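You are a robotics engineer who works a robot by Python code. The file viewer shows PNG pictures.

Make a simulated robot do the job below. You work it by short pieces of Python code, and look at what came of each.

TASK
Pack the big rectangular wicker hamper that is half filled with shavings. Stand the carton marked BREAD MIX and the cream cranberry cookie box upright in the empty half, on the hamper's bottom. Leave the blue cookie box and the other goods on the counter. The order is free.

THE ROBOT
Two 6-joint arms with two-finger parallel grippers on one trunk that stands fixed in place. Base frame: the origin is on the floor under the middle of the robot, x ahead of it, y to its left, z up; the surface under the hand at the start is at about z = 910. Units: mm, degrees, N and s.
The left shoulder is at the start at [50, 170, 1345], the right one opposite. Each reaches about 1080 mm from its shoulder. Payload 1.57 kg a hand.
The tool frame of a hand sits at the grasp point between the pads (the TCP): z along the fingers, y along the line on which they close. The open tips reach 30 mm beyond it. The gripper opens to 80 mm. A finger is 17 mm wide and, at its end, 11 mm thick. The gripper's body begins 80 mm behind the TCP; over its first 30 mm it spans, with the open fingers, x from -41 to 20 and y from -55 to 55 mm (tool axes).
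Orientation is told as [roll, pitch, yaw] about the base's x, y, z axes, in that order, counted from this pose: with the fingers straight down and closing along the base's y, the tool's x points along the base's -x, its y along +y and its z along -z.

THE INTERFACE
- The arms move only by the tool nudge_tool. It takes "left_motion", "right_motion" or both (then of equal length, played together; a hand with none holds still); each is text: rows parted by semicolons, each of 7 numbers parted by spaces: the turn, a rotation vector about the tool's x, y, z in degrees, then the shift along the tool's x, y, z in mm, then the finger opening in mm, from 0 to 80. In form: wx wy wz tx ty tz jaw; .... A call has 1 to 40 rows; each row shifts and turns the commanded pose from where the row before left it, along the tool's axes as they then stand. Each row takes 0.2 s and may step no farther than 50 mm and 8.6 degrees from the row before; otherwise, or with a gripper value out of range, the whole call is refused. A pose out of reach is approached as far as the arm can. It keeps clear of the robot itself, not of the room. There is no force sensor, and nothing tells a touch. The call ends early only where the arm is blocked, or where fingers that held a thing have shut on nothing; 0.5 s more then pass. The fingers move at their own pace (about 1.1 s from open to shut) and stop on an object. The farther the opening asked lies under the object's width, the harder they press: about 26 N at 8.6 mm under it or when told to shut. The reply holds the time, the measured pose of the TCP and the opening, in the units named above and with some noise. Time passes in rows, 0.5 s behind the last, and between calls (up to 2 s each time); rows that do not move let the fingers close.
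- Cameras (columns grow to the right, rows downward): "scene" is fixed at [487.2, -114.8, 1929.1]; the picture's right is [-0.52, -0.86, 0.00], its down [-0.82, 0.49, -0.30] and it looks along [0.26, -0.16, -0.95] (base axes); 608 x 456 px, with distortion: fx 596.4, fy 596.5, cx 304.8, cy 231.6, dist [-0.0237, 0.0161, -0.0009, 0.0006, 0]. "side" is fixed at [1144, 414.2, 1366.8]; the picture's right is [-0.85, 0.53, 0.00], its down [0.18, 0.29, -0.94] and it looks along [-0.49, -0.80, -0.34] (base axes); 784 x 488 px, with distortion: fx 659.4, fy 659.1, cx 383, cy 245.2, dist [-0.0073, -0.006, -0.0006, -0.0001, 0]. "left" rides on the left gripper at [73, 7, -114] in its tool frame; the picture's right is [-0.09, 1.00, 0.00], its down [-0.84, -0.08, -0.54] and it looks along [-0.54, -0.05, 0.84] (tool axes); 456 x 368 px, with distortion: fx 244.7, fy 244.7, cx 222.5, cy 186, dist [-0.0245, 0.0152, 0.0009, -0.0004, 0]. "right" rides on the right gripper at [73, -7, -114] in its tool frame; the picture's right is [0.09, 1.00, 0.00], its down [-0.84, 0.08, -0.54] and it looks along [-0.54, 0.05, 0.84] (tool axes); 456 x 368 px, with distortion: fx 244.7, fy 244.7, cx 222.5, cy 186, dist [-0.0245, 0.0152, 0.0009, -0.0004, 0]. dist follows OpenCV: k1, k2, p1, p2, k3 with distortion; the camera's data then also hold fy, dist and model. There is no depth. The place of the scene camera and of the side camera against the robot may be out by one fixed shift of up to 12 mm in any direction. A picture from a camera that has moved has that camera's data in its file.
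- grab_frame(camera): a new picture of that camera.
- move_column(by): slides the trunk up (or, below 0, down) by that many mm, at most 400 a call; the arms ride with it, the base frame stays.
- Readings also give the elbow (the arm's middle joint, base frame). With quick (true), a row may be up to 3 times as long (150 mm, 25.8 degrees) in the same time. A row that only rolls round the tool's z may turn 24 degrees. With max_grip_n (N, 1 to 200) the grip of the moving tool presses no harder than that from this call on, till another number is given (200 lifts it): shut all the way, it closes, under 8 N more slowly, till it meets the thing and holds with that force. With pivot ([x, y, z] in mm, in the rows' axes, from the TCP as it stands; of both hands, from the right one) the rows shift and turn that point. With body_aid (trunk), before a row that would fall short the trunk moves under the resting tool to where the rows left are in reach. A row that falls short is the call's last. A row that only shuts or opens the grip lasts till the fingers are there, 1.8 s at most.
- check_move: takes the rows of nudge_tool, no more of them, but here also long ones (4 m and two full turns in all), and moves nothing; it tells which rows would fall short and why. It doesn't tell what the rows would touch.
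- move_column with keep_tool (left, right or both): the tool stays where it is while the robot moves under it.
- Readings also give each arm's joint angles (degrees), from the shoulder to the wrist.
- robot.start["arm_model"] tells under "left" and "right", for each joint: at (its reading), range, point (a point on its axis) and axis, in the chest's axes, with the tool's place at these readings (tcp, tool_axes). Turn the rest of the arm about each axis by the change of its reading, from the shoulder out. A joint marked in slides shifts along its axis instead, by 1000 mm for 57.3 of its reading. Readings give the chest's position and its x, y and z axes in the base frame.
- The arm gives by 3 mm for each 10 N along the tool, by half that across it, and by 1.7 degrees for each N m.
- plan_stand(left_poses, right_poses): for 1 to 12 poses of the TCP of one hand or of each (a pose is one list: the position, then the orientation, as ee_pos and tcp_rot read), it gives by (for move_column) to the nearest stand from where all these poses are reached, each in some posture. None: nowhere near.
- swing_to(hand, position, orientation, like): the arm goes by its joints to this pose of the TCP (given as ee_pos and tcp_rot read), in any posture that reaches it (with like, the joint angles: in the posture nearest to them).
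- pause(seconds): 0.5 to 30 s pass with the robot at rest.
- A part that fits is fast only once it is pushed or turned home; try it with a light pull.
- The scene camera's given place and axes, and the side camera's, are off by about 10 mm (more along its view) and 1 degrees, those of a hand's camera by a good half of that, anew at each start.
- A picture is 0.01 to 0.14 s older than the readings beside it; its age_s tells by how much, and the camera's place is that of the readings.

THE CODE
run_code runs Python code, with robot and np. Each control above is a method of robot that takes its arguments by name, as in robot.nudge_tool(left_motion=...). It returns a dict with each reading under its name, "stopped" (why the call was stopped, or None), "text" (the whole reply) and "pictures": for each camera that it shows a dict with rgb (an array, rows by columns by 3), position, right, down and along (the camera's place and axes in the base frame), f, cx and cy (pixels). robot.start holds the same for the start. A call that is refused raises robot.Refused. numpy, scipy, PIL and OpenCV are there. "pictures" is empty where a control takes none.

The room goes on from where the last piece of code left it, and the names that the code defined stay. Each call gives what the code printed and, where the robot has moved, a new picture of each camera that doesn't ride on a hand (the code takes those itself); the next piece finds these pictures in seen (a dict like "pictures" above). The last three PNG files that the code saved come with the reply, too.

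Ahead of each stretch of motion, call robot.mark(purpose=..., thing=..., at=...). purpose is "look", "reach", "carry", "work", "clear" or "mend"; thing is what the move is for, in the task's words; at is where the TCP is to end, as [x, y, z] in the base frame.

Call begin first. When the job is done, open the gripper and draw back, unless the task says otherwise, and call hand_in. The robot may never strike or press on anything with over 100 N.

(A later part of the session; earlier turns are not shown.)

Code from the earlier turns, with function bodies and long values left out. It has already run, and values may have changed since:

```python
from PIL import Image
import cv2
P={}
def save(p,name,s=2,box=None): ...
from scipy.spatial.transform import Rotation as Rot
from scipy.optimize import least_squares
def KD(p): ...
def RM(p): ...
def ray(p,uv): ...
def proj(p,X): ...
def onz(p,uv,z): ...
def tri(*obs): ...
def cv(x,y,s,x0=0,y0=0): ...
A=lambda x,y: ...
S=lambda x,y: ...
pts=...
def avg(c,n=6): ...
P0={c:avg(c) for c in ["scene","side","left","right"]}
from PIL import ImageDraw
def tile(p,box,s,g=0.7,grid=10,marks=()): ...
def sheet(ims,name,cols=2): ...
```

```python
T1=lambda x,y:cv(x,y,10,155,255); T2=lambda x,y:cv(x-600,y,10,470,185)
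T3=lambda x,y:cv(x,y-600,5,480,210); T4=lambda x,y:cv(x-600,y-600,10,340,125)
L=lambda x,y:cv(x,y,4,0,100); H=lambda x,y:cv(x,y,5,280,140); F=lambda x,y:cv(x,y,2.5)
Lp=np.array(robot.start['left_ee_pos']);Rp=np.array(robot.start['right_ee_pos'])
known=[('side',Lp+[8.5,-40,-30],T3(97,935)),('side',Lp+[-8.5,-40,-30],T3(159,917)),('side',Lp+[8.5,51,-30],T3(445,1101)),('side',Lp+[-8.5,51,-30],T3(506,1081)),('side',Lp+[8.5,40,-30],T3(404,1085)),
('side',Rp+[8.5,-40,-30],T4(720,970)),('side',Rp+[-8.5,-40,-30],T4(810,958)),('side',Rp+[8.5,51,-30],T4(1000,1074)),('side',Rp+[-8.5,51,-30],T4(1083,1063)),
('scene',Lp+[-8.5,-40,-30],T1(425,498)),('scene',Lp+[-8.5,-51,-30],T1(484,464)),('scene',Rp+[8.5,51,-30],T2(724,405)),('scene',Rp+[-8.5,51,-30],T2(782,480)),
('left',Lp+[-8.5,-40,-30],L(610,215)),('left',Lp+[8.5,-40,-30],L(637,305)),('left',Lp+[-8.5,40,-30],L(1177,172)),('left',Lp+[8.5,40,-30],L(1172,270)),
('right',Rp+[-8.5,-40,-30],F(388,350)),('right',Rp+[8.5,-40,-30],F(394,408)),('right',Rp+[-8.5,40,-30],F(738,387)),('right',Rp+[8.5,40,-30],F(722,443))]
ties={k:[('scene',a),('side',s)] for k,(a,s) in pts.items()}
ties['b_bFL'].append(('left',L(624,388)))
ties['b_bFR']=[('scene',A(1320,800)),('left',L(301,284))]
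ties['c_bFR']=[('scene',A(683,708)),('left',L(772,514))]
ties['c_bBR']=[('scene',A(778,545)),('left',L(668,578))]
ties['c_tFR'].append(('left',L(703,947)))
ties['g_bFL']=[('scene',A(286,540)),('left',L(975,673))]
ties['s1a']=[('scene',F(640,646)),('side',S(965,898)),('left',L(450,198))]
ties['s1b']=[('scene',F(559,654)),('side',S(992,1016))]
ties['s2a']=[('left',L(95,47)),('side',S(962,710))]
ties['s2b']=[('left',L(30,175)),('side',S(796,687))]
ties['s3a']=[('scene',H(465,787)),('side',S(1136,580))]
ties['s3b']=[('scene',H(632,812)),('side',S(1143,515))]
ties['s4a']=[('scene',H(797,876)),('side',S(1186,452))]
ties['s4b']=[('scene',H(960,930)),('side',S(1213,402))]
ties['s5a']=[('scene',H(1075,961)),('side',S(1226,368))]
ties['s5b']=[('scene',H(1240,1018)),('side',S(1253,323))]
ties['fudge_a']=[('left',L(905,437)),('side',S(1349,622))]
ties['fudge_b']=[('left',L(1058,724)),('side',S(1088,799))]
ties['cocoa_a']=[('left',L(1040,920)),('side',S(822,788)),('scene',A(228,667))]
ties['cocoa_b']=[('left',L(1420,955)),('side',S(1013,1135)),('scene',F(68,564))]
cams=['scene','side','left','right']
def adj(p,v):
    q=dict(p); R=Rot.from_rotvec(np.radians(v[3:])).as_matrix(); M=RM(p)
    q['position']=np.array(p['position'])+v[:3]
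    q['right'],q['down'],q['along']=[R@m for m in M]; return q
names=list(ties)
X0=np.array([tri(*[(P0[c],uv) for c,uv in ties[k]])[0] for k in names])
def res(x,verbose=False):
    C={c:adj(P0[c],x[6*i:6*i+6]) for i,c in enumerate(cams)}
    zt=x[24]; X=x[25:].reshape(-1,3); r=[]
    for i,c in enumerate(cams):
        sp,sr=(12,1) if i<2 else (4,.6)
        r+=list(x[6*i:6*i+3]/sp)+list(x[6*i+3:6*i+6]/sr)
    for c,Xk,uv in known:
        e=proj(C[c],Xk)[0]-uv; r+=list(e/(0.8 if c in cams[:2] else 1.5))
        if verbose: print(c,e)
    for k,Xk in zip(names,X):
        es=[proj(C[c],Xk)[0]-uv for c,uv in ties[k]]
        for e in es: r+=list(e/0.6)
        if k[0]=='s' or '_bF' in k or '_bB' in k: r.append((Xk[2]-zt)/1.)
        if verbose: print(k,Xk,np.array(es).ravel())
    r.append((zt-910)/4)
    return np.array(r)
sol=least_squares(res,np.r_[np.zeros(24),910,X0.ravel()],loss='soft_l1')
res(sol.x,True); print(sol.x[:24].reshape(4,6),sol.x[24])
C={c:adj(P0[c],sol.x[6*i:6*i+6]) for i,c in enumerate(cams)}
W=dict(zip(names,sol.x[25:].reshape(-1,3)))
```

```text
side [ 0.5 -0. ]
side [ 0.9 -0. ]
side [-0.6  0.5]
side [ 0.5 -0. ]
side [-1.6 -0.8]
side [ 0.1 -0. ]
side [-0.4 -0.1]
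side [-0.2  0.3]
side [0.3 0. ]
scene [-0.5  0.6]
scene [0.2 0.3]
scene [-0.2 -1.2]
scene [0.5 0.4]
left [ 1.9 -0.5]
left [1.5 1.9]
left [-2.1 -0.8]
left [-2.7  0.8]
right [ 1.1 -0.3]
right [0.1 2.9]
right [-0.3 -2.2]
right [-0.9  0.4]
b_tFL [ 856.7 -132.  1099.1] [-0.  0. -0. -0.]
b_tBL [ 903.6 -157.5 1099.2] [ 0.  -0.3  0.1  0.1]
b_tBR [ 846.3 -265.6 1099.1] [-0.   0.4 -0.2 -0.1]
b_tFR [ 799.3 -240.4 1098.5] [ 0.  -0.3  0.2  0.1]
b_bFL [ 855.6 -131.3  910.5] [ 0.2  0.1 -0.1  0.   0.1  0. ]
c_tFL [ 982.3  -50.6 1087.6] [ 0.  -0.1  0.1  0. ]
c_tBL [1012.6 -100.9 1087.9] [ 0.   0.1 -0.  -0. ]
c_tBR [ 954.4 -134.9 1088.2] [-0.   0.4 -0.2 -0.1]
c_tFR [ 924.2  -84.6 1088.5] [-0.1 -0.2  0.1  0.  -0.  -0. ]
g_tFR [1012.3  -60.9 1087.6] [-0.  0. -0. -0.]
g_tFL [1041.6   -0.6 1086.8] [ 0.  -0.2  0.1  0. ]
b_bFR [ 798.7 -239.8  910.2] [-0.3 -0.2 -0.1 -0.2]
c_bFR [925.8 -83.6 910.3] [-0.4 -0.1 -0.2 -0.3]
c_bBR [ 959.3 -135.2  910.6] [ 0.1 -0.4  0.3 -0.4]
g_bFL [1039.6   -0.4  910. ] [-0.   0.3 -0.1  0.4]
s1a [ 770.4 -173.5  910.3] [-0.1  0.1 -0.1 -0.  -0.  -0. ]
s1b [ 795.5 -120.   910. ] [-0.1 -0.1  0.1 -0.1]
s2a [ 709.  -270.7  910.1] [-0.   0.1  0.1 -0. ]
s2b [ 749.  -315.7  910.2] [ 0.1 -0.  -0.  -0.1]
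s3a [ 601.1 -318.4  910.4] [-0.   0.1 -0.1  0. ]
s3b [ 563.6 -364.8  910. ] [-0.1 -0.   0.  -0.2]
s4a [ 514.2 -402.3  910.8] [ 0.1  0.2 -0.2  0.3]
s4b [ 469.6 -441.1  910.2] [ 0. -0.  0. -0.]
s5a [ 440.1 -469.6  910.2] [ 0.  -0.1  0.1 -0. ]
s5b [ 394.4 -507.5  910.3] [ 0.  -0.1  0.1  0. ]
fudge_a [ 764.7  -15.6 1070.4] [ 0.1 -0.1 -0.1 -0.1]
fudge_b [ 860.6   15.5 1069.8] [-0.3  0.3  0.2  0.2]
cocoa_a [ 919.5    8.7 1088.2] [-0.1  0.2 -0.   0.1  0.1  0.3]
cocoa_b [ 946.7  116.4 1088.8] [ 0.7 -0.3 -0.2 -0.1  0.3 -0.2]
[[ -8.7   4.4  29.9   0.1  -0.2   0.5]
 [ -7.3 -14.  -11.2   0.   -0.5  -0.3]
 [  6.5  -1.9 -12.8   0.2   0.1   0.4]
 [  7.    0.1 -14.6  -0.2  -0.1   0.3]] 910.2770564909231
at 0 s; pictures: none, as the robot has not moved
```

```python
known_all=list(known)
known=[k for k in known_all if k[0] in ('scene','side')]
sol2=least_squares(res,sol.x,loss='soft_l1'); print(sol2.x[:24].reshape(4,6),sol2.x[24])
W2=dict(zip(names,sol2.x[25:].reshape(-1,3)))
for k in names[:9]: print(k,W2[k])
known=known_all
print('rim corner near',tri((C['scene'],H(185,625)),(C['side'],S(1068,447))))
for z in (990,1000,1010):
    print(z,'scene rim',[onz(C['scene'],H(*q),z) for q in [(245,325),(180,560),(230,655),(800,820),(1390,990)]])
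    print(z,'side rim',[onz(C['side'],S(*q),z) for q in [(780,432),(1000,452),(1100,410),(1180,260),(1262,120),(1230,97),(1050,92)]])
print('floor scene',[onz(C['scene'],H(*q),918) for q in [(335,400),(265,635),(1325,680),(1280,930),(600,425),(800,505),(1000,560),(1200,660)]])
print('floor right',[onz(C['right'],F(*q),918) for q in [(975,455),(880,500),(780,5),(870,220)]])
print('floor side',[onz(C['side'],S(*q),918) for q in [(990,283),(1140,292),(900,400),(940,330)]])
tile(C['right'],(0,0,456,368),3).save('r.png')
tile(C['side'],(300,140,500,360),6).save('s.png')
```

```text
[[ -8.    4.3  31.1   0.1  -0.2   0.5]
 [ -7.7 -13.9 -11.2   0.   -0.5  -0.3]
 [  5.4  -2.1 -11.7   0.2   0.1   0.5]
 [ -0.    0.   -0.    0.   -0.    0. ]] 910.1029799897162
b_tFL [ 856.6 -131.8 1099.2]
b_tBL [ 903.5 -157.2 1099.3]
b_tBR [ 846.2 -265.4 1099.2]
b_tFR [ 799.2 -240.3 1098.5]
b_bFL [ 855.3 -131.2  910.3]
c_tFL [ 982.2  -50.2 1087.7]
c_tBL [1012.5 -100.6 1088. ]
c_tBR [ 954.3 -134.6 1088.3]
c_tFR [ 924.1  -84.4 1088.7]
rim corner near (array([ 681.9, -248.5, 1009.8]), [0.1, 0.1])
990 scene rim [array([ 767.6, -324.3,  990. ]), array([ 706.5, -261.6,  990. ]), array([ 669.7, -259.1,  990. ]), array([ 526.7, -391.5,  990. ]), array([ 383.2, -524.5,  990. ])]
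990 side rim [array([ 733.1, -351.3,  990. ]), array([ 677.9, -294.8,  990. ]), array([ 627.5, -306.5,  990. ]), array([ 506.8, -419.1,  990. ]), array([ 350.8, -560.1,  990. ]), array([ 338.8, -600.5,  990. ]), array([ 408.7, -657.6,  990. ])]
1000 scene rim [array([ 764.6, -322. , 1000. ]), array([ 704.2, -260.1, 1000. ]), array([ 667.7, -257.6, 1000. ]), array([ 526.2, -388.6, 1000. ]), array([ 384.1, -520.2, 1000. ])]
1000 side rim [array([ 744.1, -330.7, 1000. ]), array([ 690.5, -275.8, 1000. ]), array([ 641.4, -287.1, 1000. ]), array([ 524.1, -396.7, 1000. ]), array([ 372.3, -533.8, 1000. ]), array([ 360.6, -573.2, 1000. ]), array([ 428.6, -628.7, 1000. ])]
1010 scene rim [array([ 761.6, -319.8, 1010. ]), array([ 701.8, -258.5, 1010. ]), array([ 665.8, -256.1, 1010. ]), array([ 525.7, -385.7, 1010. ]), array([ 385.1, -515.9, 1010. ])]
1010 side rim [array([ 755.2, -310.2, 1010. ]), array([ 703. , -256.7, 1010. ]), array([ 655.3, -267.8, 1010. ]), array([ 541.3, -374.3, 1010. ]), array([ 393.8, -507.5, 1010. ]), array([ 382.4, -545.8, 1010. ]), array([ 448.5, -599.7, 1010. ])]
floor scene [array([ 747. , -353.5,  918. ]), array([ 683.9, -284.9,  918. ]), array([ 476.1, -603.3,  918. ]), array([ 412.4, -534.9,  918. ]), array([ 689.2, -432.2,  918. ]), array([ 626.3, -478.2,  918. ]), array([ 572.1, -528.9,  918. ]), array([ 505., -569.,  918.])]
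floor right [array([ 681.5, -282.7,  918. ]), array([ 719. , -326.2,  918. ]), array([ 485.4, -459.8,  918. ]), array([ 561. , -393.5,  918. ])]
floor side [array([ 479.8, -604.1,  918. ]), array([ 426.5, -554.2,  918. ]), array([ 593.1, -501.8,  918. ]), array([ 533.8, -563.6,  918. ])]
at 0 s; pictures: r.png, s.png
```

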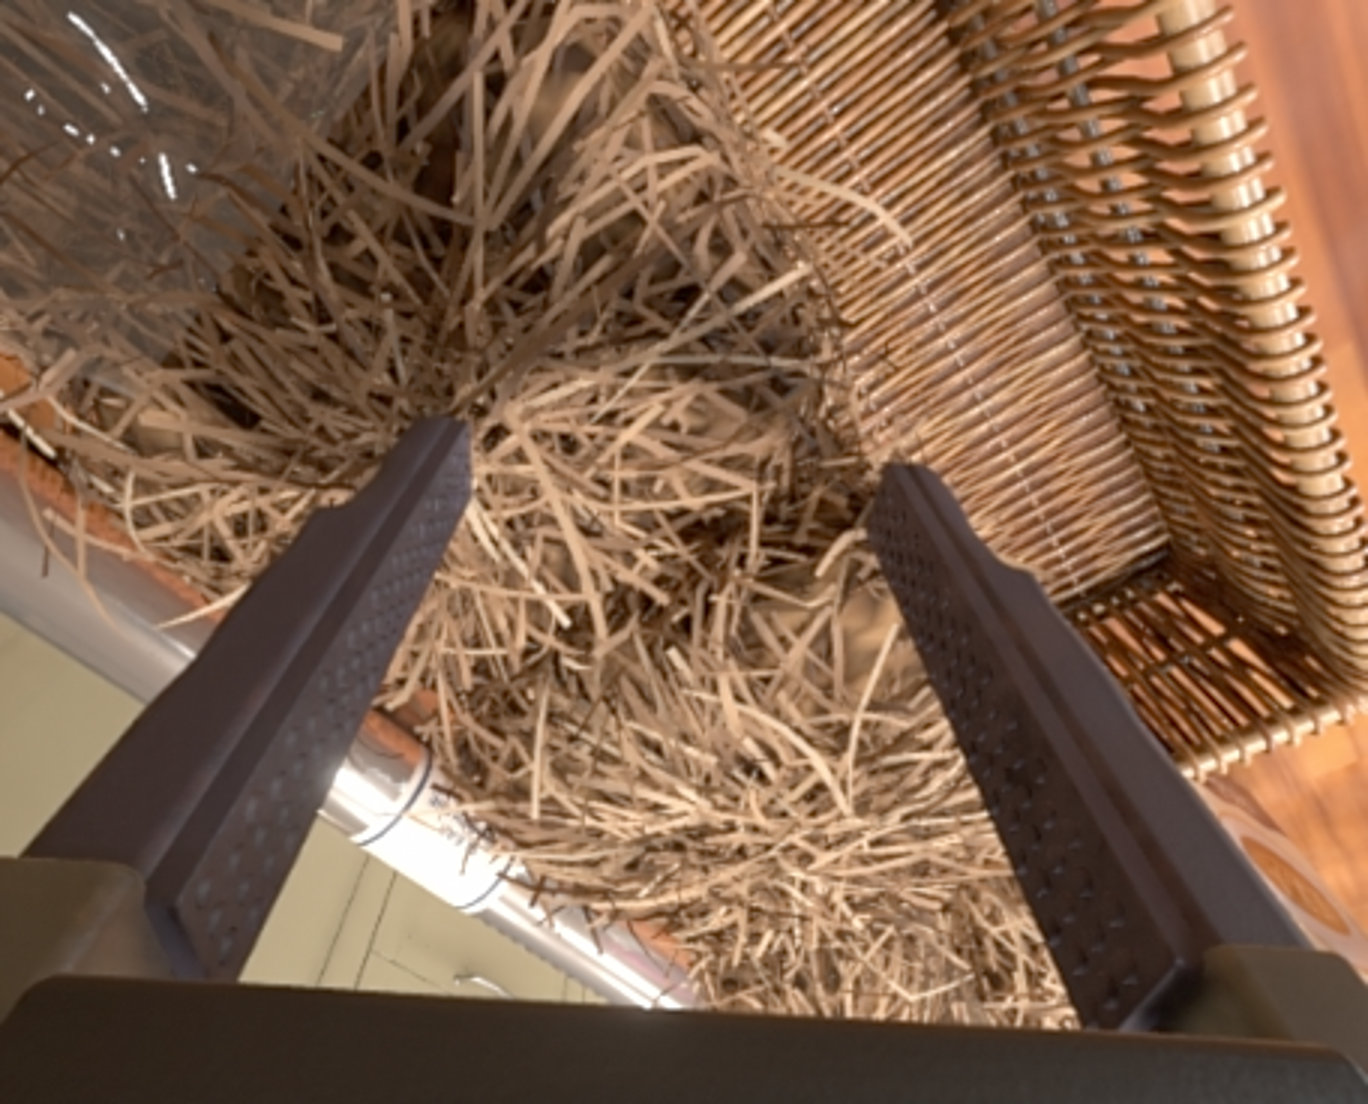

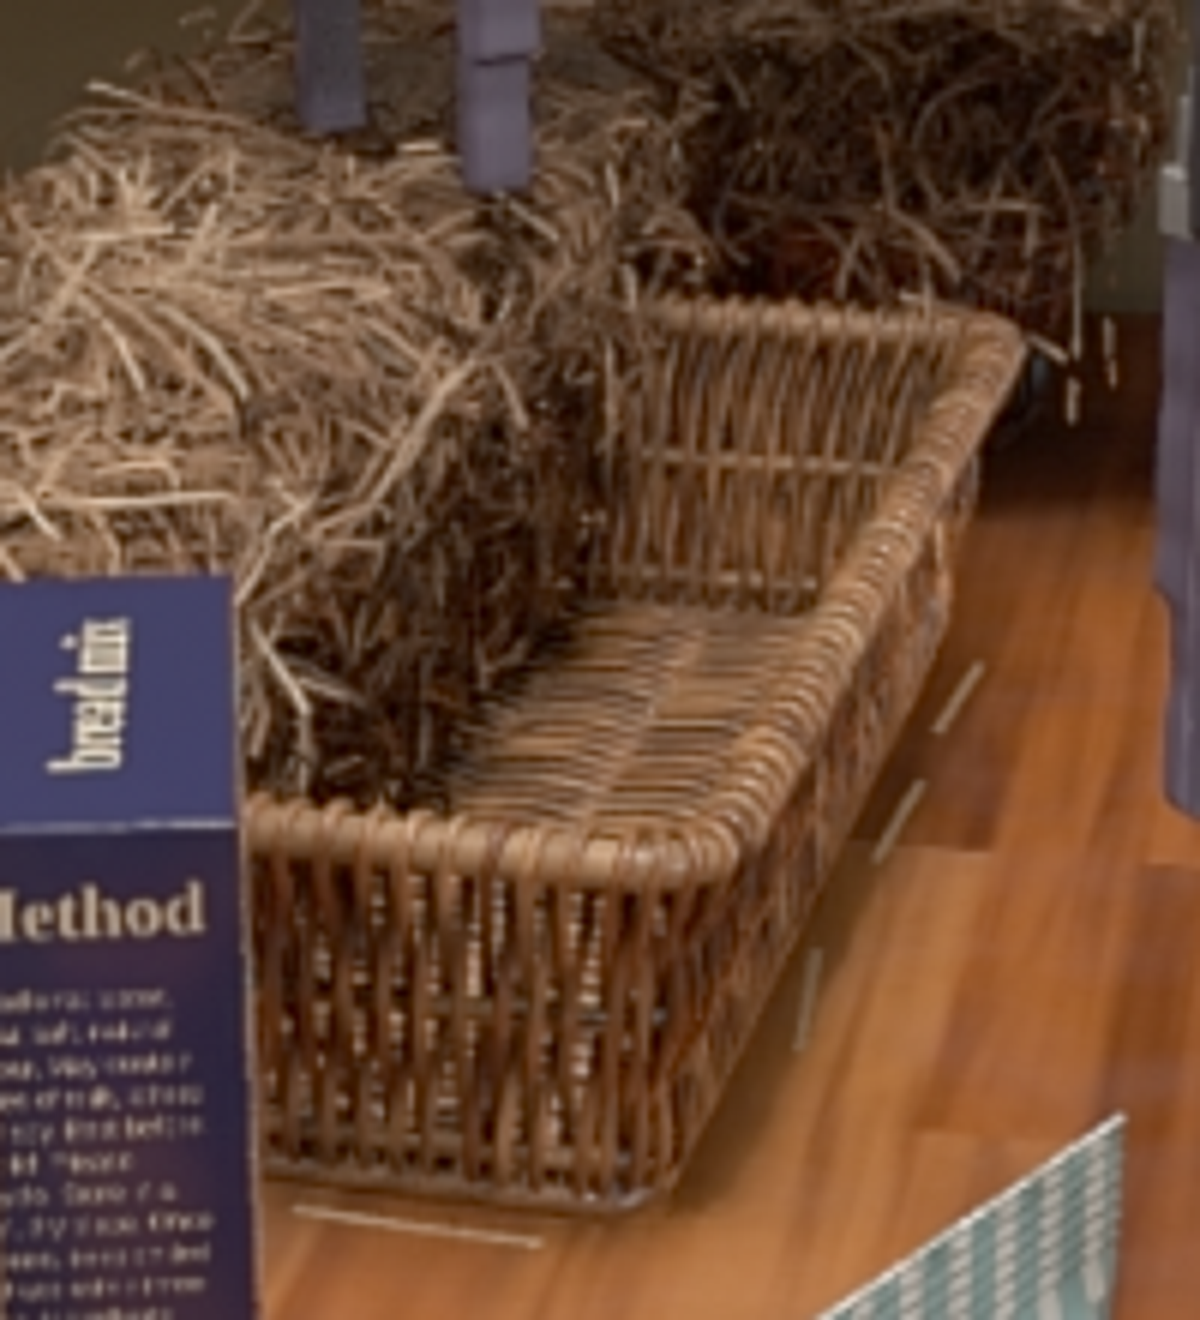

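```python
from scipy.spatial.transform import Slerp
R0=np.diag([-1.,1,-1])
def Rrpy(rpy): return Rot.from_euler('xyz',rpy,degrees=True).as_matrix()@R0
def pose(r,h): return np.array(r[h+'_ee_pos'],float),Rrpy(r[h+'_tcp_rot'])
def rows_to(p0,Ra,p1,Rb,j0,j1,n=None,vmax=35,wmax=6,ctrl=None):
    p1=np.array(p1,float)
    ang=np.degrees(Rot.from_matrix(Ra.T@Rb).magnitude()); d=np.linalg.norm(p1-p0)
    if n is None: n=int(max(2,np.ceil(1.5*max(d/vmax,ang/wmax))))
    sl=Slerp([0,1],Rot.from_matrix([Ra,Rb])); out=[];pp,Rp_=p0,Ra
    for i in range(1,n+1):
        t=i/n;s=min(1,3*t*t-2*t**3)
        p=p0+(p1-p0)*s if ctrl is None else (1-s)**2*p0+2*s*(1-s)*np.array(ctrl)+s*s*p1
        R=sl(s).as_matrix()
        w=np.degrees(Rot.from_matrix(Rp_.T@R).as_rotvec()); tt=Rp_.T@(p-pp)
        out.append(' '.join('%.3f'%v for v in [*w,*tt,j0+(j1-j0)*s])); pp,Rp_=p,R
    return '; '.join(out)
ah=np.radians(42.7); U=np.array([np.cos(ah),np.sin(ah),0]);V=np.array([np.sin(ah),-np.cos(ah),0]);O=np.array([681.5,-282.7,0])
uv=lambda X:np.array([(X-O)@U,(X-O)@V,X[2]])
xy=lambda u,v,z:O+u*U+v*V+[0,0,z]
Bc=np.mean([W[k] for k in ['b_tFL','b_tBL','b_tBR','b_tFR']],0);Cc=np.mean([W[k] for k in ['c_tFL','c_tBL','c_tBR','c_tFR']],0)
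print(Bc,Cc,uv(Bc),uv(Cc))
S2=lambda x,y:cv(x,y,2)
print('popcorn',tri((C['scene'],F(362,110)),(C['side'],S2(90,550))),tri((C['scene'],F(608,165)),(C['side'],S2(305,431))),onz(C['scene'],F(570,358),910),onz(C['scene'],F(470,335),910))
R3=lambda x,y:cv(x,y,3)
for z in (918,1000,1060): print('shav edge',z,[uv(onz(C['right'],R3(*q),z)) for q in [(690,20),(780,190),(830,320),(870,450),(905,245)]])
for z in (912,918,924): print('line',z,[uv(onz(C['right'],R3(*q),z)) for q in [(755,45),(1065,580)]],[uv(onz(C['scene'],H(*q),z)) for q in [(290,555),(1280,840)]])
p0,Ra=pose(robot.start,'right')
for nm,p,rpy in [('bread',[*Bc[:2],p0[2]],[0,0,62.1]),('cookie',[*Cc[:2],p0[2]+220*(1-np.cos(np.radians(14)))],[0,-14,30.4])]:
    print(nm,robot.check_move(right_motion=rows_to(p0,Ra,p,Rrpy(rpy),80,80))['text'])
print(Rrpy([0,-14,30.4]).round(2).tolist())
print(robot.plan_stand(right_poses=[[*Cc[:2],1068,0,-14,30.4]])['text'])
```

```text
[ 851.5 -198.9 1099. ] [ 968.4  -92.7 1088. ] [ 181.7   53.7 1099. ] [ 339.7   55.  1088. ]
popcorn (array([1108.6, -178.9, 1142.3]), [0.6, 0.6]) (array([ 991.8, -295.3, 1142.5]), [0.6, 0.6]) [1000.4 -239.4  910. ] [1057.7 -181.4  910. ]
shav edge 918 [array([-310.7,   65.2,  918. ]), array([-248.5,   69. ,  918. ]), array([-195.4,   78.6,  918. ]), array([-134.1,   93.7,  918. ]), array([-202.9,   40.4,  918. ])]
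shav edge 1000 [array([-307.5,   69.5, 1000. ]), array([-262. ,   72.3, 1000. ]), array([-223.1,   79.3, 1000. ]), array([-178.4,   90.4, 1000. ]), array([-228.7,   51.4, 1000. ])]
shav edge 1060 [array([-305.1,   72.7, 1060. ]), array([-271.9,   74.7, 1060. ]), array([-243.5,   79.9, 1060. ]), array([-210.7,   88. , 1060. ]), array([-247.5,   59.5, 1060. ])]
line 912 [array([-291.6,   50.9,  912. ]), array([ -5.7,  48.4, 912. ])] [array([  0. ,  36.3, 912. ]), array([-365.1,   36.1,  912. ])]
line 918 [array([-291.7,   51.5,  918. ]), array([-11.4,  49. , 918. ])] [array([ -0.2,  34.5, 918. ]), array([-363.1,   34.3,  918. ])]
line 924 [array([-291.8,   52.1,  924. ]), array([-17. ,  49.7, 924. ])] [array([ -0.4,  32.8, 924. ]), array([-361.2,   32.6,  924. ])]
bread every row is in reach
cookie every row is in reach
[[-0.84, -0.51, 0.21], [-0.49, 0.86, 0.12], [-0.24, -0.0, -0.97]]
by: None
at 0 s; pictures: scene, side
```

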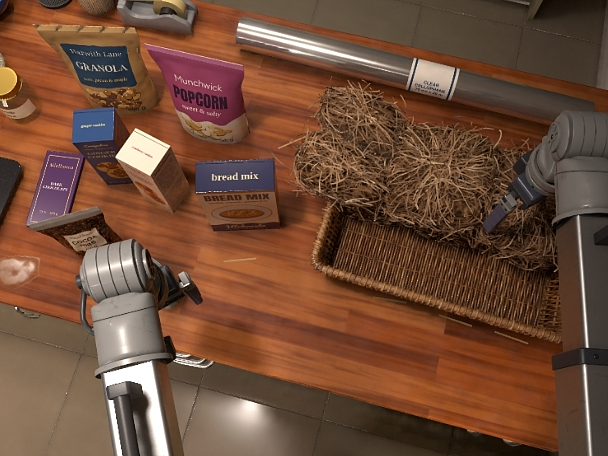

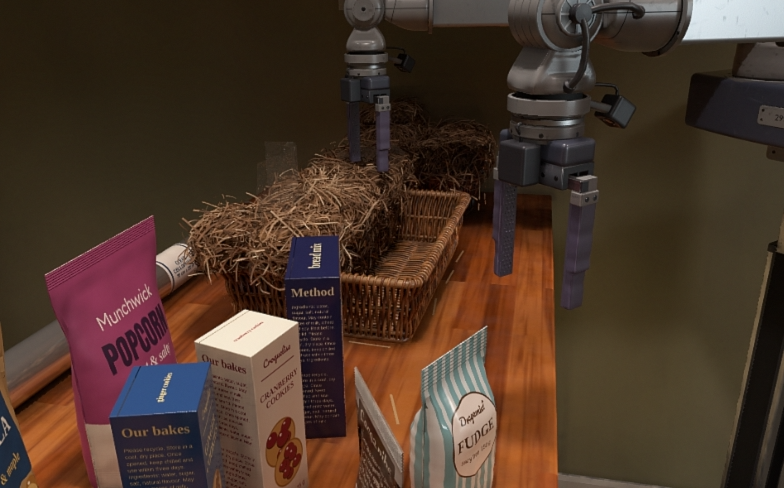

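```python
def rd(r):
    print({k:r[k] for k in ['stopped','time','right_ee_pos','right_tcp_rot','right_finger_gap','right_joint angles','left_ee_pos','trunk travel left (down, up)']})
# hand camera correction, kept in the camera's own axes
M0=RM(P0['right']); dpos=M0@(C['right']['position']-P0['right']['position']); dR=RM(C['right'])@M0.T
def hand(n=4):
    p=avg('right',n); M=RM(p); q=dict(p); q['position']=p['position']+M.T@dpos
    q['right'],q['down'],q['along']=dR@M; return q
def fixed(c,n=4):
    q=dict(C[c]); q['rgb']=avg(c,n)['rgb']; return q
robot.mark(purpose="reach",thing="carton marked BREAD MIX",at=[851.5,-198.9,1080])
r=robot.move_column(by=32); rd(r)
h1=hand()
p0,Ra=pose(r,'right')
r=robot.nudge_tool(right_motion=rows_to(p0,Ra,xy(-150,72,p0[2]),Rrpy([0,0,24]),80,80)); rd(r)
h2=hand()
p0,Ra=pose(r,'right')
if r['stopped'] is None and p0[2]>1148:
    r=robot.nudge_tool(right_motion=rows_to(p0,Ra,[*Bc[:2],p0[2]],Rrpy([0,0,62.1]),80,80)); rd(r)
h3=hand()
bt=[W[k] for k in ['b_tFL','b_tBL','b_tBR','b_tFR']];ct=[W[k] for k in ['c_tFL','c_tBL','c_tBR','c_tFR']]
tile(h2,(0,0,456,368),3,marks=proj(h2,[xy(u,v,918) for u in range(-250,1,50) for v in (0,40,80)])).save('h2.png')
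tile(h3,(0,0,456,368),3,marks=proj(h3,bt+ct)).save('h3.png')
```

```text
{'stopped': None, 'time': 1.1, 'right_ee_pos': [582.8, -538.6, 1154.6], 'right_tcp_rot': [0.2, 0.0, 0.0], 'right_finger_gap': 79.9, 'right_joint angles': [34.6, 0.0, 7.1, 7.1, 0.0, -90.0, -34.7], 'left_ee_pos': [709.0, -12.9, 1155.1], 'trunk travel left (down, up)': [-882.0, 88.0]}
{'stopped': None, 'time': 2.8, 'right_ee_pos': [620.1, -436.4, 1156.3], 'right_tcp_rot': [-0.4, 0.2, 24.2], 'right_finger_gap': 79.9, 'right_joint angles': [24.9, 0.0, 6.5, 6.5, -0.3, -89.8, -49.1], 'left_ee_pos': [708.9, -12.8, 1155.2], 'trunk travel left (down, up)': [-882.0, 88.0]}
{'stopped': None, 'time': 6.2, 'right_ee_pos': [851.8, -198.3, 1156.1], 'right_tcp_rot': [-0.1, 0.1, 61.9], 'right_finger_gap': 79.9, 'right_joint angles': [2.0, 0.0, 11.5, 11.5, 0.0, -89.8, -63.8], 'left_ee_pos': [709.3, -12.4, 1155.0], 'trunk travel left (down, up)': [-882.0, 88.0]}
at 6 s; pictures: scene, side, h2.png, h3.png
```

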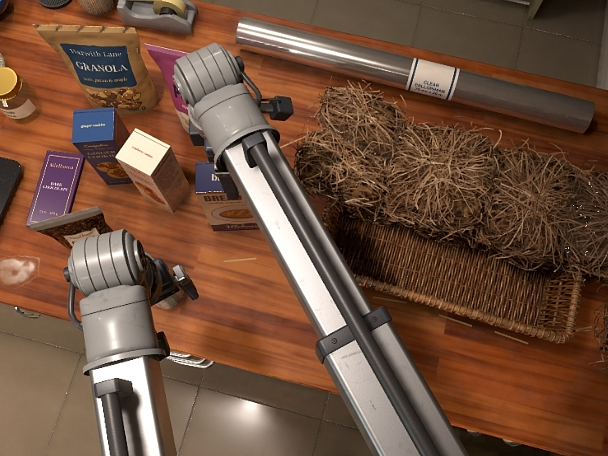

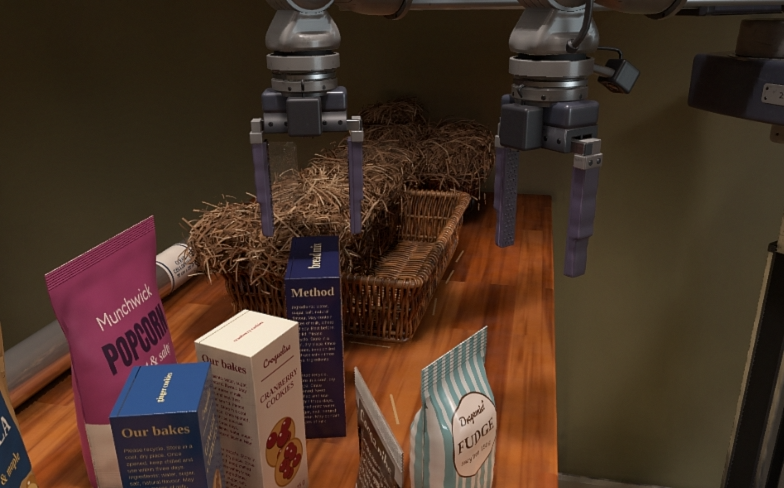

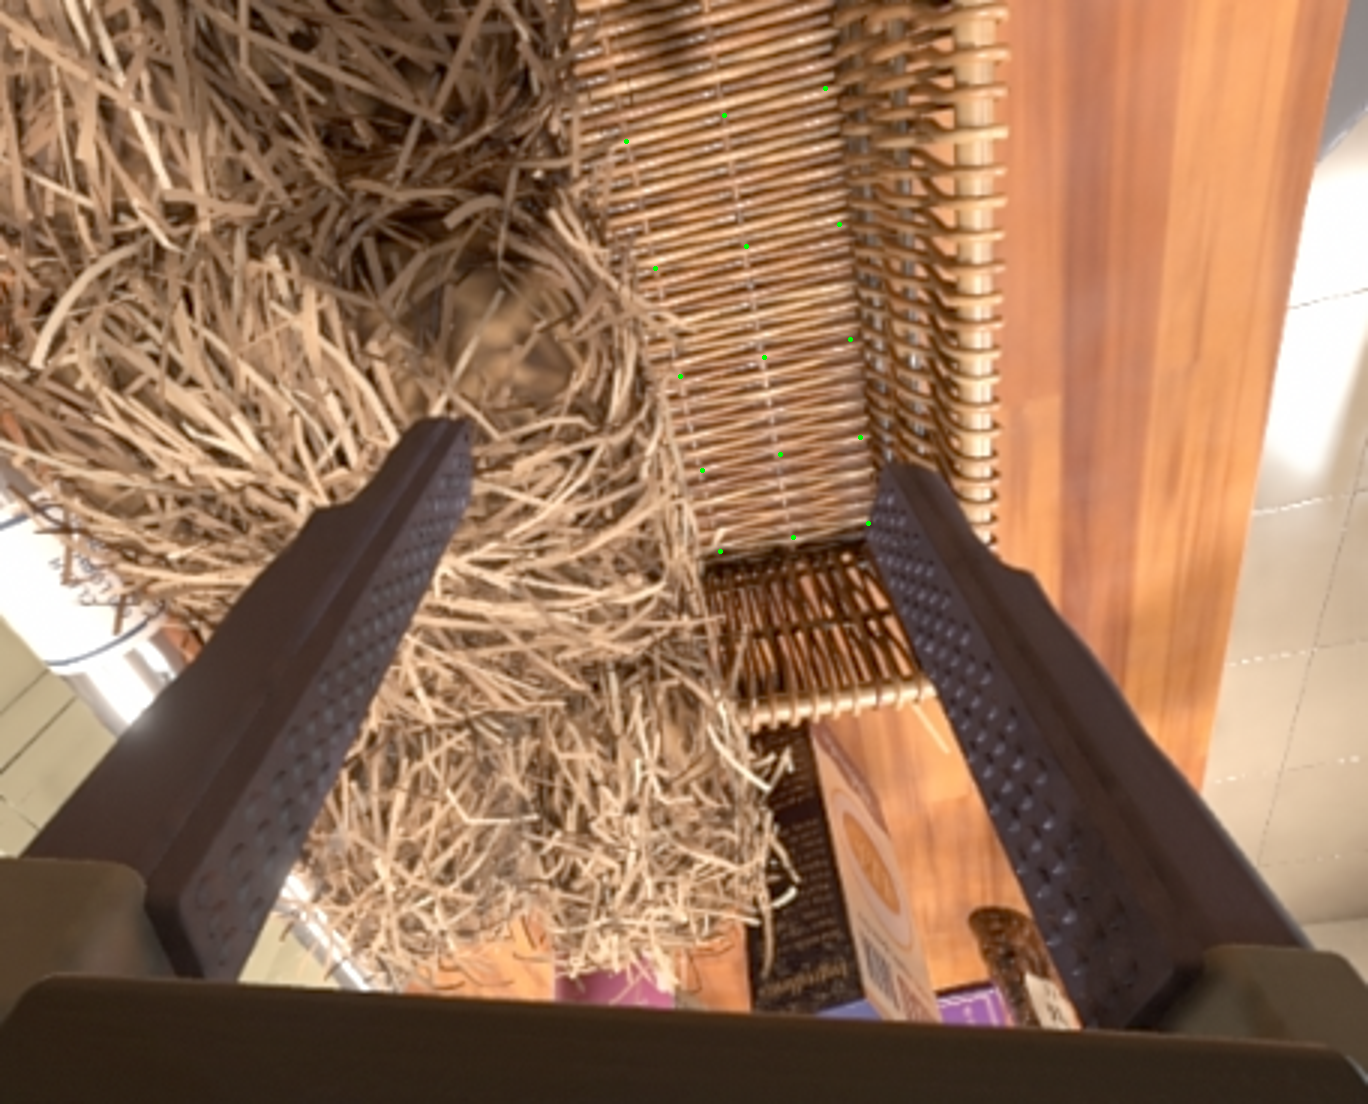

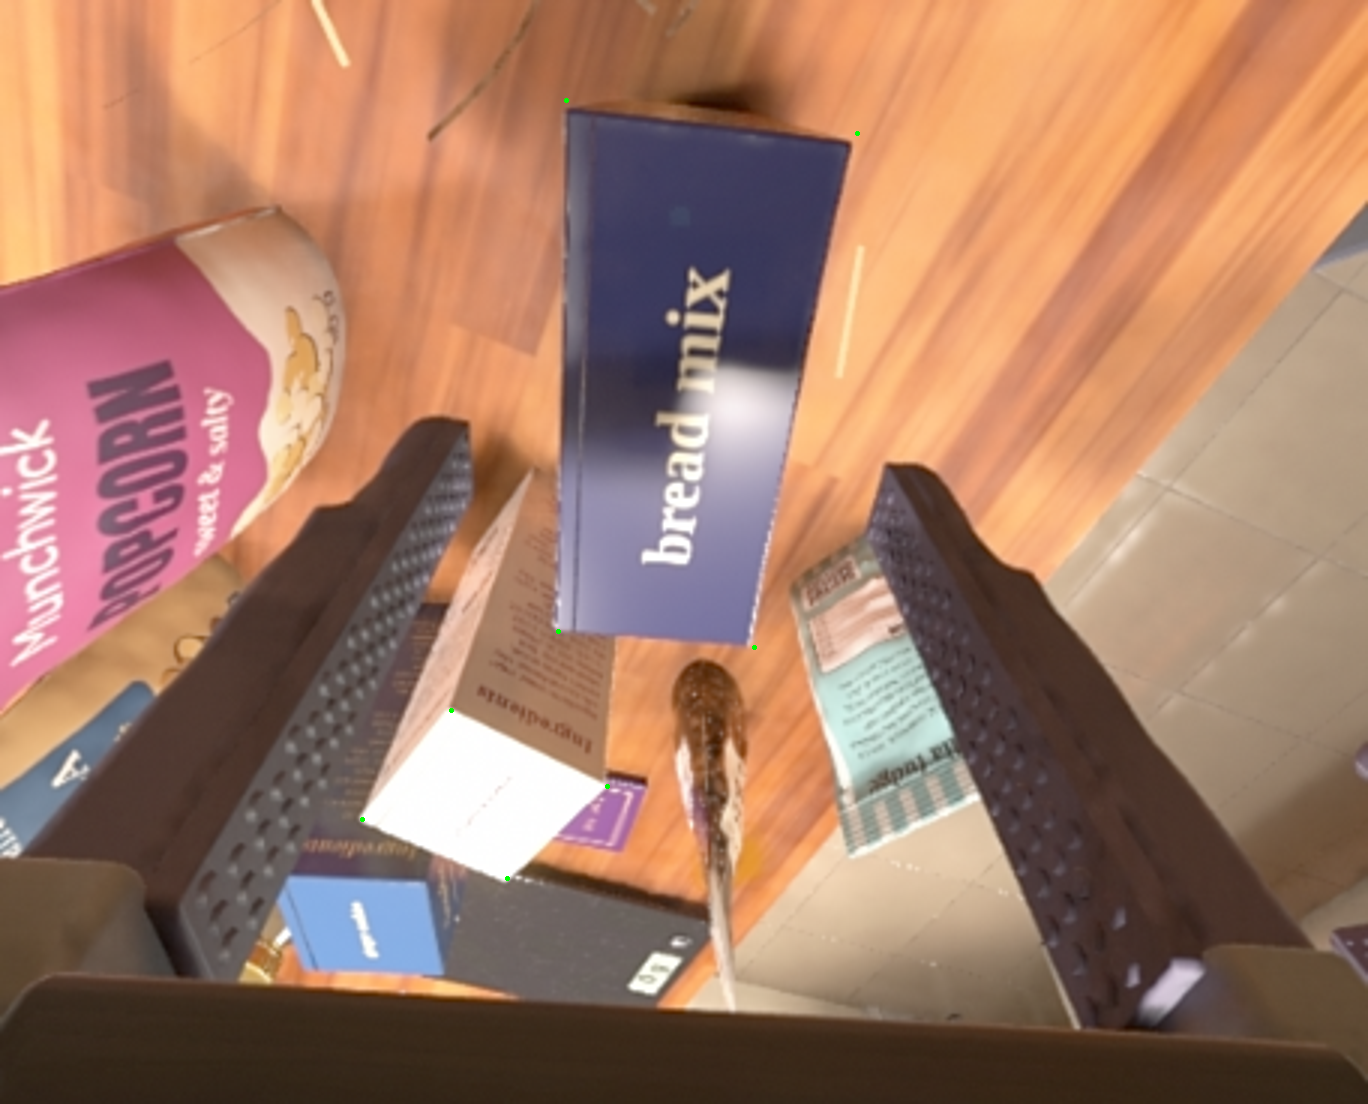

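```python
def rect(p,z,s=2,ur=(-400,60),vr=(-50,130)):
    uu,vv=np.meshgrid(np.arange(ur[1],ur[0],-1/s),np.arange(vr[1],vr[0],-1/s))
    X=O+uu[...,None]*U+vv[...,None]*V+[0,0,z]
    c=(X-p['position'])@RM(p).T; x=c[...,0]/c[...,2];y=c[...,1]/c[...,2]; k1,k2,p1,p2,_=p['dist']; r2=x*x+y*y; f=1+k1*r2+k2*r2*r2
    mx=(x*f+2*p1*x*y+p2*(r2+2*x*x))*p['f']+p['cx']; my=(y*f+p1*(r2+2*y*y)+2*p2*x*y)*p['fy']+p['cy']
    return cv2.remap(np.asarray(p['rgb'],np.float32),mx.astype(np.float32),my.astype(np.float32),cv2.INTER_CUBIC)
ims=[]
for p in [C['scene'],C['right'],h1,h2,C['side']]:
    im=Image.fromarray(np.clip(rect(p,918),0,255).astype(np.uint8)); d=ImageDraw.Draw(im)
    for u in range(-350,1,50):
        for v in (0,40,80): x,y=(60-u)*2,(130-v)*2; d.ellipse([x-2,y-2,x+2,y+2],fill=(0,255,0))
    ims.append(im); print(uv(p['position']))
sheet(ims,'rect.png')
def hp(a,s1,s2):
    g=a.mean(2); return cv2.GaussianBlur(g,(0,0),s1)-cv2.GaussianBlur(g,(0,0),s2)
for nm,pa,pb in [('r0-h2',C['right'],h2),('h1-h2',h1,h2),('sc-h2',C['scene'],h2),('sc-h1',C['scene'],h1),('sc-r0',C['scene'],C['right'])]:
    zs=np.arange(900,936,2);o=[]
    for z in zs:
        a=hp(rect(pa,z,1,(-260,-80),(5,60)),1,8);b=hp(rect(pb,z,1,(-260,-80),(5,60)),1,8); o.append(int(100*np.corrcoef(a.ravel(),b.ravel())[0,1]))
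    print(nm,dict(zip(zs.tolist(),o)))
```

```text
[ -32.4 -264.3 1959. ]
[-298.7   81.4 1223.2]
[-297.2   80.  1254.5]
[-212.5   56.7 1255.4]
[ 797.6 -193.2 1355.6]
r0-h2 {900: 2, 902: 32, 904: 55, 906: 65, 908: 62, 910: 47, 912: 26, 914: 6, 916: -8, 918: -17, 920: -23, 922: -29, 924: -36, 926: -39, 928: -33, 930: -15, 932: 9, 934: 33}
h1-h2 {900: -38, 902: -30, 904: -12, 906: 10, 908: 34, 910: 55, 912: 68, 914: 68, 916: 58, 918: 40, 920: 20, 922: 3, 924: -8, 926: -17, 928: -24, 930: -31, 932: -37, 934: -42}
sc-h2 {900: 5, 902: 0, 904: -3, 906: 0, 908: 7, 910: 14, 912: 13, 914: 2, 916: -12, 918: -23, 920: -22, 922: -12, 924: -3, 926: 0, 928: -2, 930: -5, 932: -6, 934: -4}
sc-h1 {900: -18, 902: 0, 904: 11, 906: 11, 908: 13, 910: 22, 912: 21, 914: 1, 916: -18, 918: -17, 920: -4, 922: 0, 924: -3, 926: -2, 928: 2, 930: 5, 932: 6, 934: 4}
sc-r0 {900: -9, 902: 3, 904: 16, 906: 25, 908: 25, 910: 3, 912: -25, 914: -27, 916: -4, 918: 6, 920: -1, 922: -4, 924: 3, 926: 9, 928: 10, 930: 6, 932: -2, 934: -6}
at 6 s; pictures: rect.png
```

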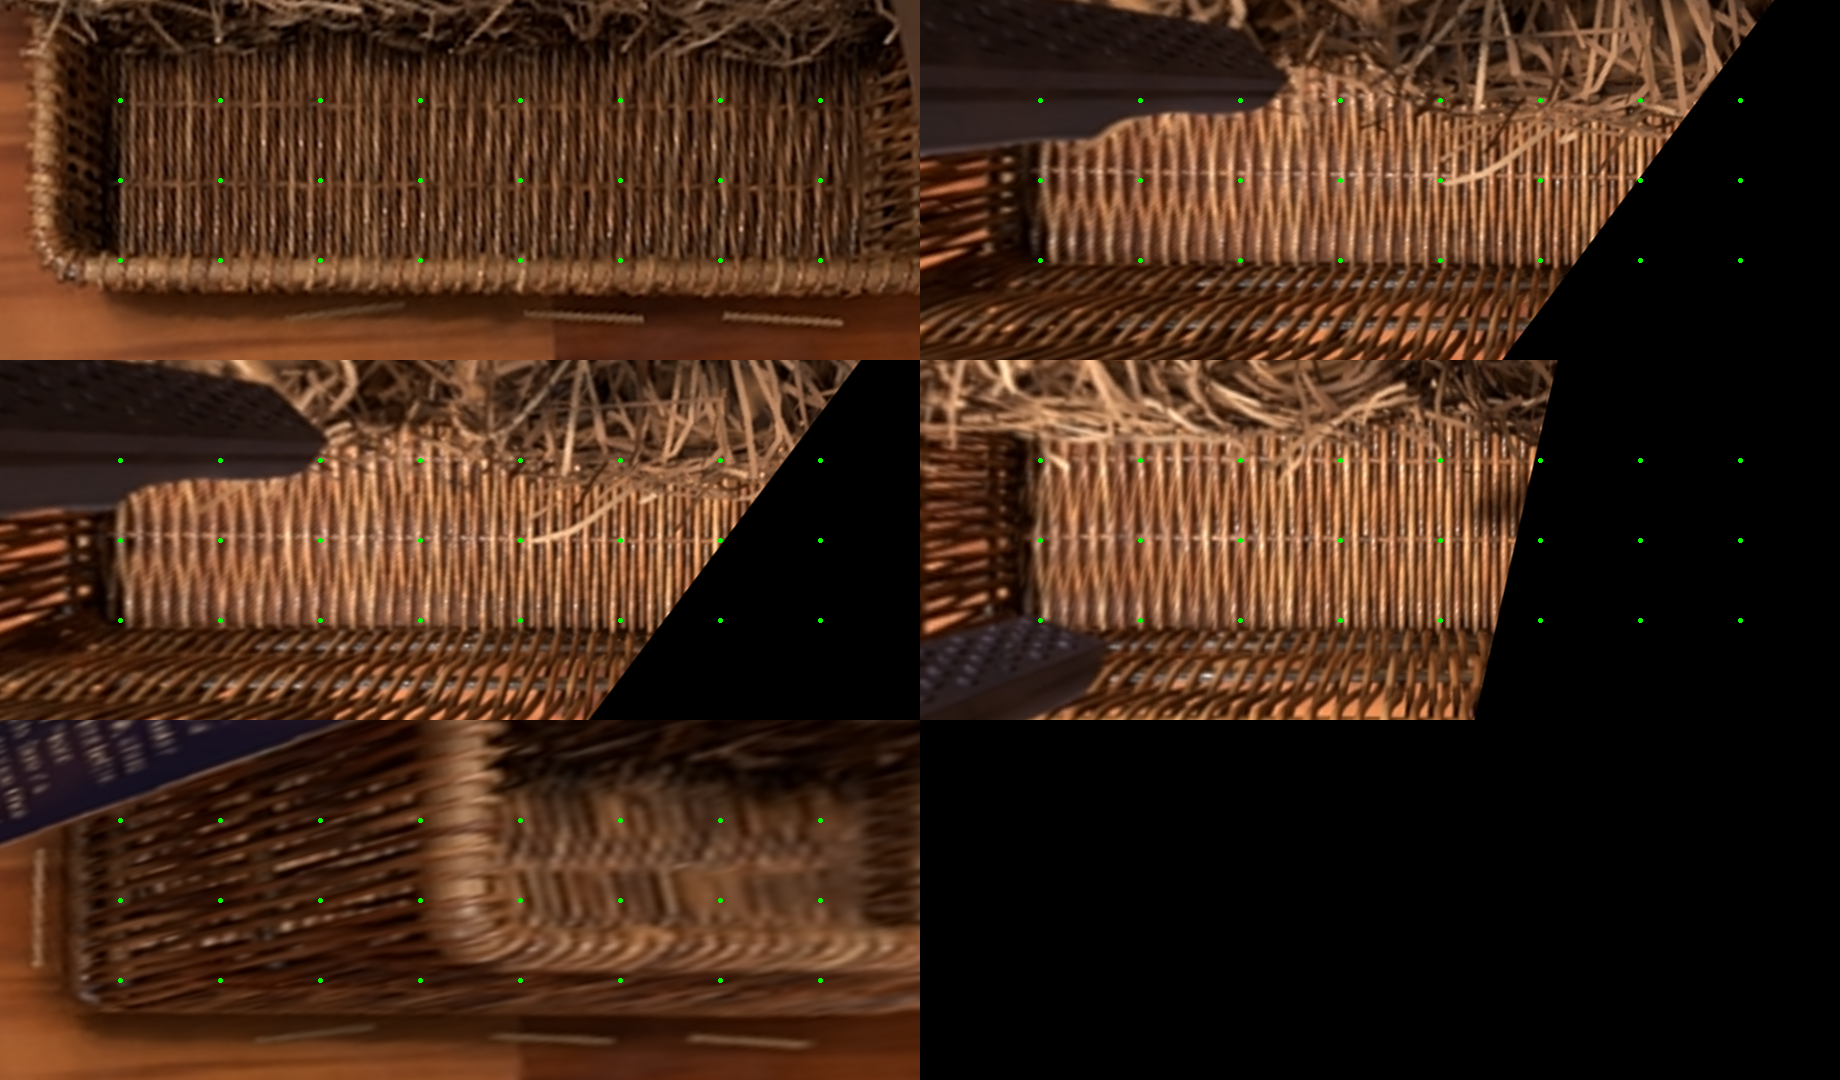

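```python
robot.mark(purpose="reach",thing="carton marked BREAD MIX",at=[851.5,-198.9,1080])
r=robot.move_column(by=-76); rd(r)
r=robot.nudge_tool(right_motion="0 0 0 0 0 0 0",max_grip_n=20); rd(r)
rg=r
h4=hand()
tile(h4,(0,0,456,368),2,marks=proj(h4,bt+ct)).save('h4.png')
```

```text
{'stopped': None, 'time': 7.7, 'right_ee_pos': [851.8, -198.9, 1080.1], 'right_tcp_rot': [-0.1, 0.0, 61.8], 'right_finger_gap': 79.9, 'right_joint angles': [2.1, 0.0, 11.5, 11.5, 0.0, -89.8, -63.8], 'left_ee_pos': [708.2, -11.9, 1080.4], 'trunk travel left (down, up)': [-806.0, 164.0]}
{'stopped': None, 'time': 9.4, 'right_ee_pos': [852.0, -198.7, 1080.3], 'right_tcp_rot': [0.2, -0.1, 61.8], 'right_finger_gap': 49.1, 'right_joint angles': [2.1, 0.0, 11.5, 11.5, 0.2, -90.0, -63.8], 'left_ee_pos': [708.6, -11.7, 1080.7], 'trunk travel left (down, up)': [-806.0, 164.0]}
at 9 s; pictures: scene, side, h4.png
```

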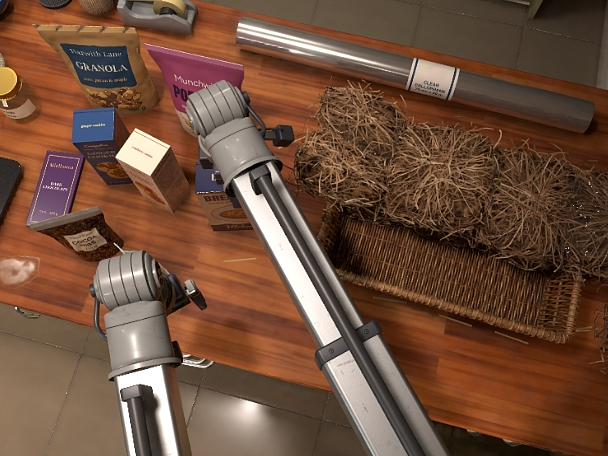

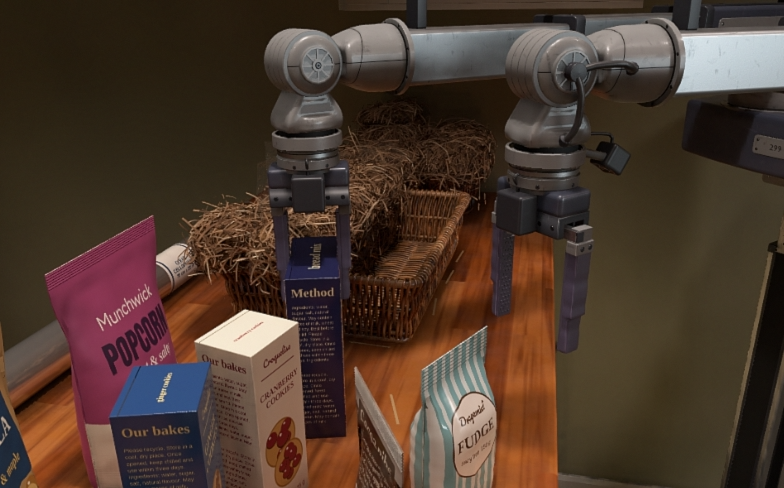

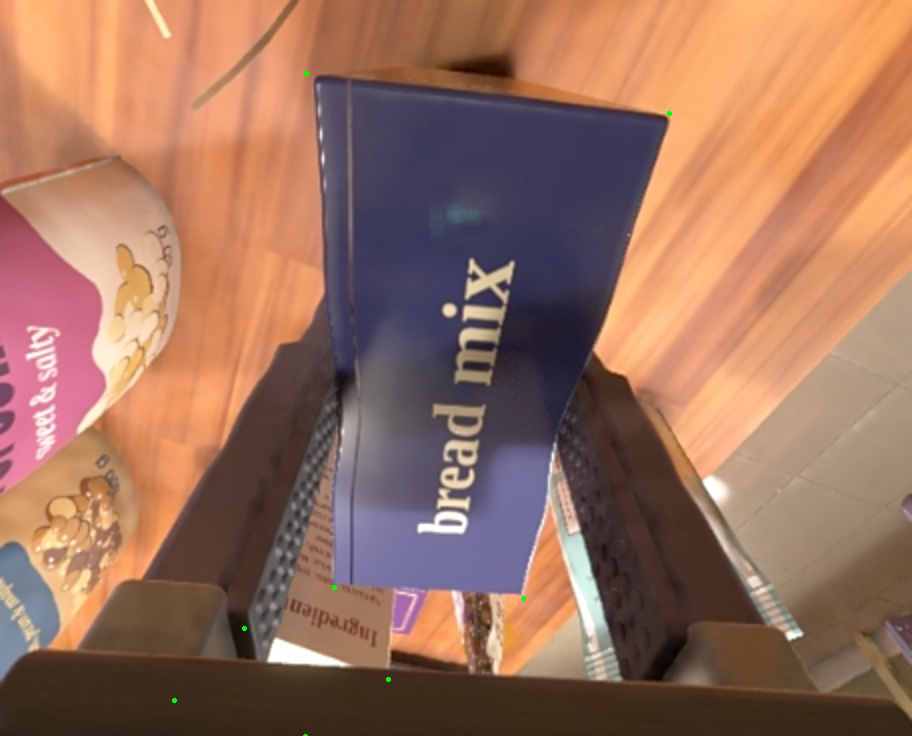

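```python
def rows_path(p0,Ra,p1,Rb,j0,j1,n,ctrl=None,r0=0,r1=1):
    p1=np.array(p1,float); sl=Slerp([0,1],Rot.from_matrix([Ra,Rb])); out=[];pp,Rq=p0,Ra
    sm=lambda t:float(np.clip(3*np.clip(t,0,1)**2-2*np.clip(t,0,1)**3,0,1))
    for i in range(1,n+1):
        t=i/n;s=sm(t)
        p=p0+(p1-p0)*s if ctrl is None else (1-s)**2*p0+2*s*(1-s)*np.array(ctrl)+s*s*p1
        R=sl(sm((t-r0)/(r1-r0))).as_matrix()
        p[2]=p0[2]+220*(R[2,2]-Ra[2,2])   # the wrist stays at the trunk's height
        w=np.degrees(Rot.from_matrix(Rq.T@R).as_rotvec()); tt=Rq.T@(p-pp)
        out.append(' '.join('%.3f'%v for v in [*w,*tt,j0+(j1-j0)*s])); pp,Rq=p,R
    return '; '.join(out)
robot.mark(purpose="carry",thing="carton marked BREAD MIX",at=xy(-178,35,1084).round(1).tolist())
r=robot.move_column(by=145); rd(r)
h5=hand()
if r['stopped'] is None and r['right_finger_gap']>44:
    p0,Ra=pose(r,'right')
    r=robot.nudge_tool(right_motion=rows_path(p0,Ra,xy(-178,35,p0[2]),Rrpy([0,0,42.9]),0,0,16,ctrl=xy(110,20,p0[2]),r1=0.5)); rd(r)
h6=hand()
sheet([tile(h5,(0,0,456,368),2),tile(h6,(0,0,456,368),2,marks=proj(h6,[xy(u,v,914) for u in range(-250,1,50) for v in (0,40,80)]))],'h6.png')
```

```text
{'stopped': 'the held thing left the tool; the commanded pose is now the measured one', 'time': 11.5, 'right_ee_pos': [852.8, -200.3, 1199.7], 'right_tcp_rot': [0.2, -0.1, 61.8], 'right_finger_gap': 35.8, 'right_joint angles': [2.1, 0.0, 11.5, 11.5, 0.1, -90.1, -63.8], 'left_ee_pos': [710.6, -11.7, 1200.1], 'trunk travel left (down, up)': [-928.0, 42.0]}
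at 12 s; pictures: scene, side, h6.png
```

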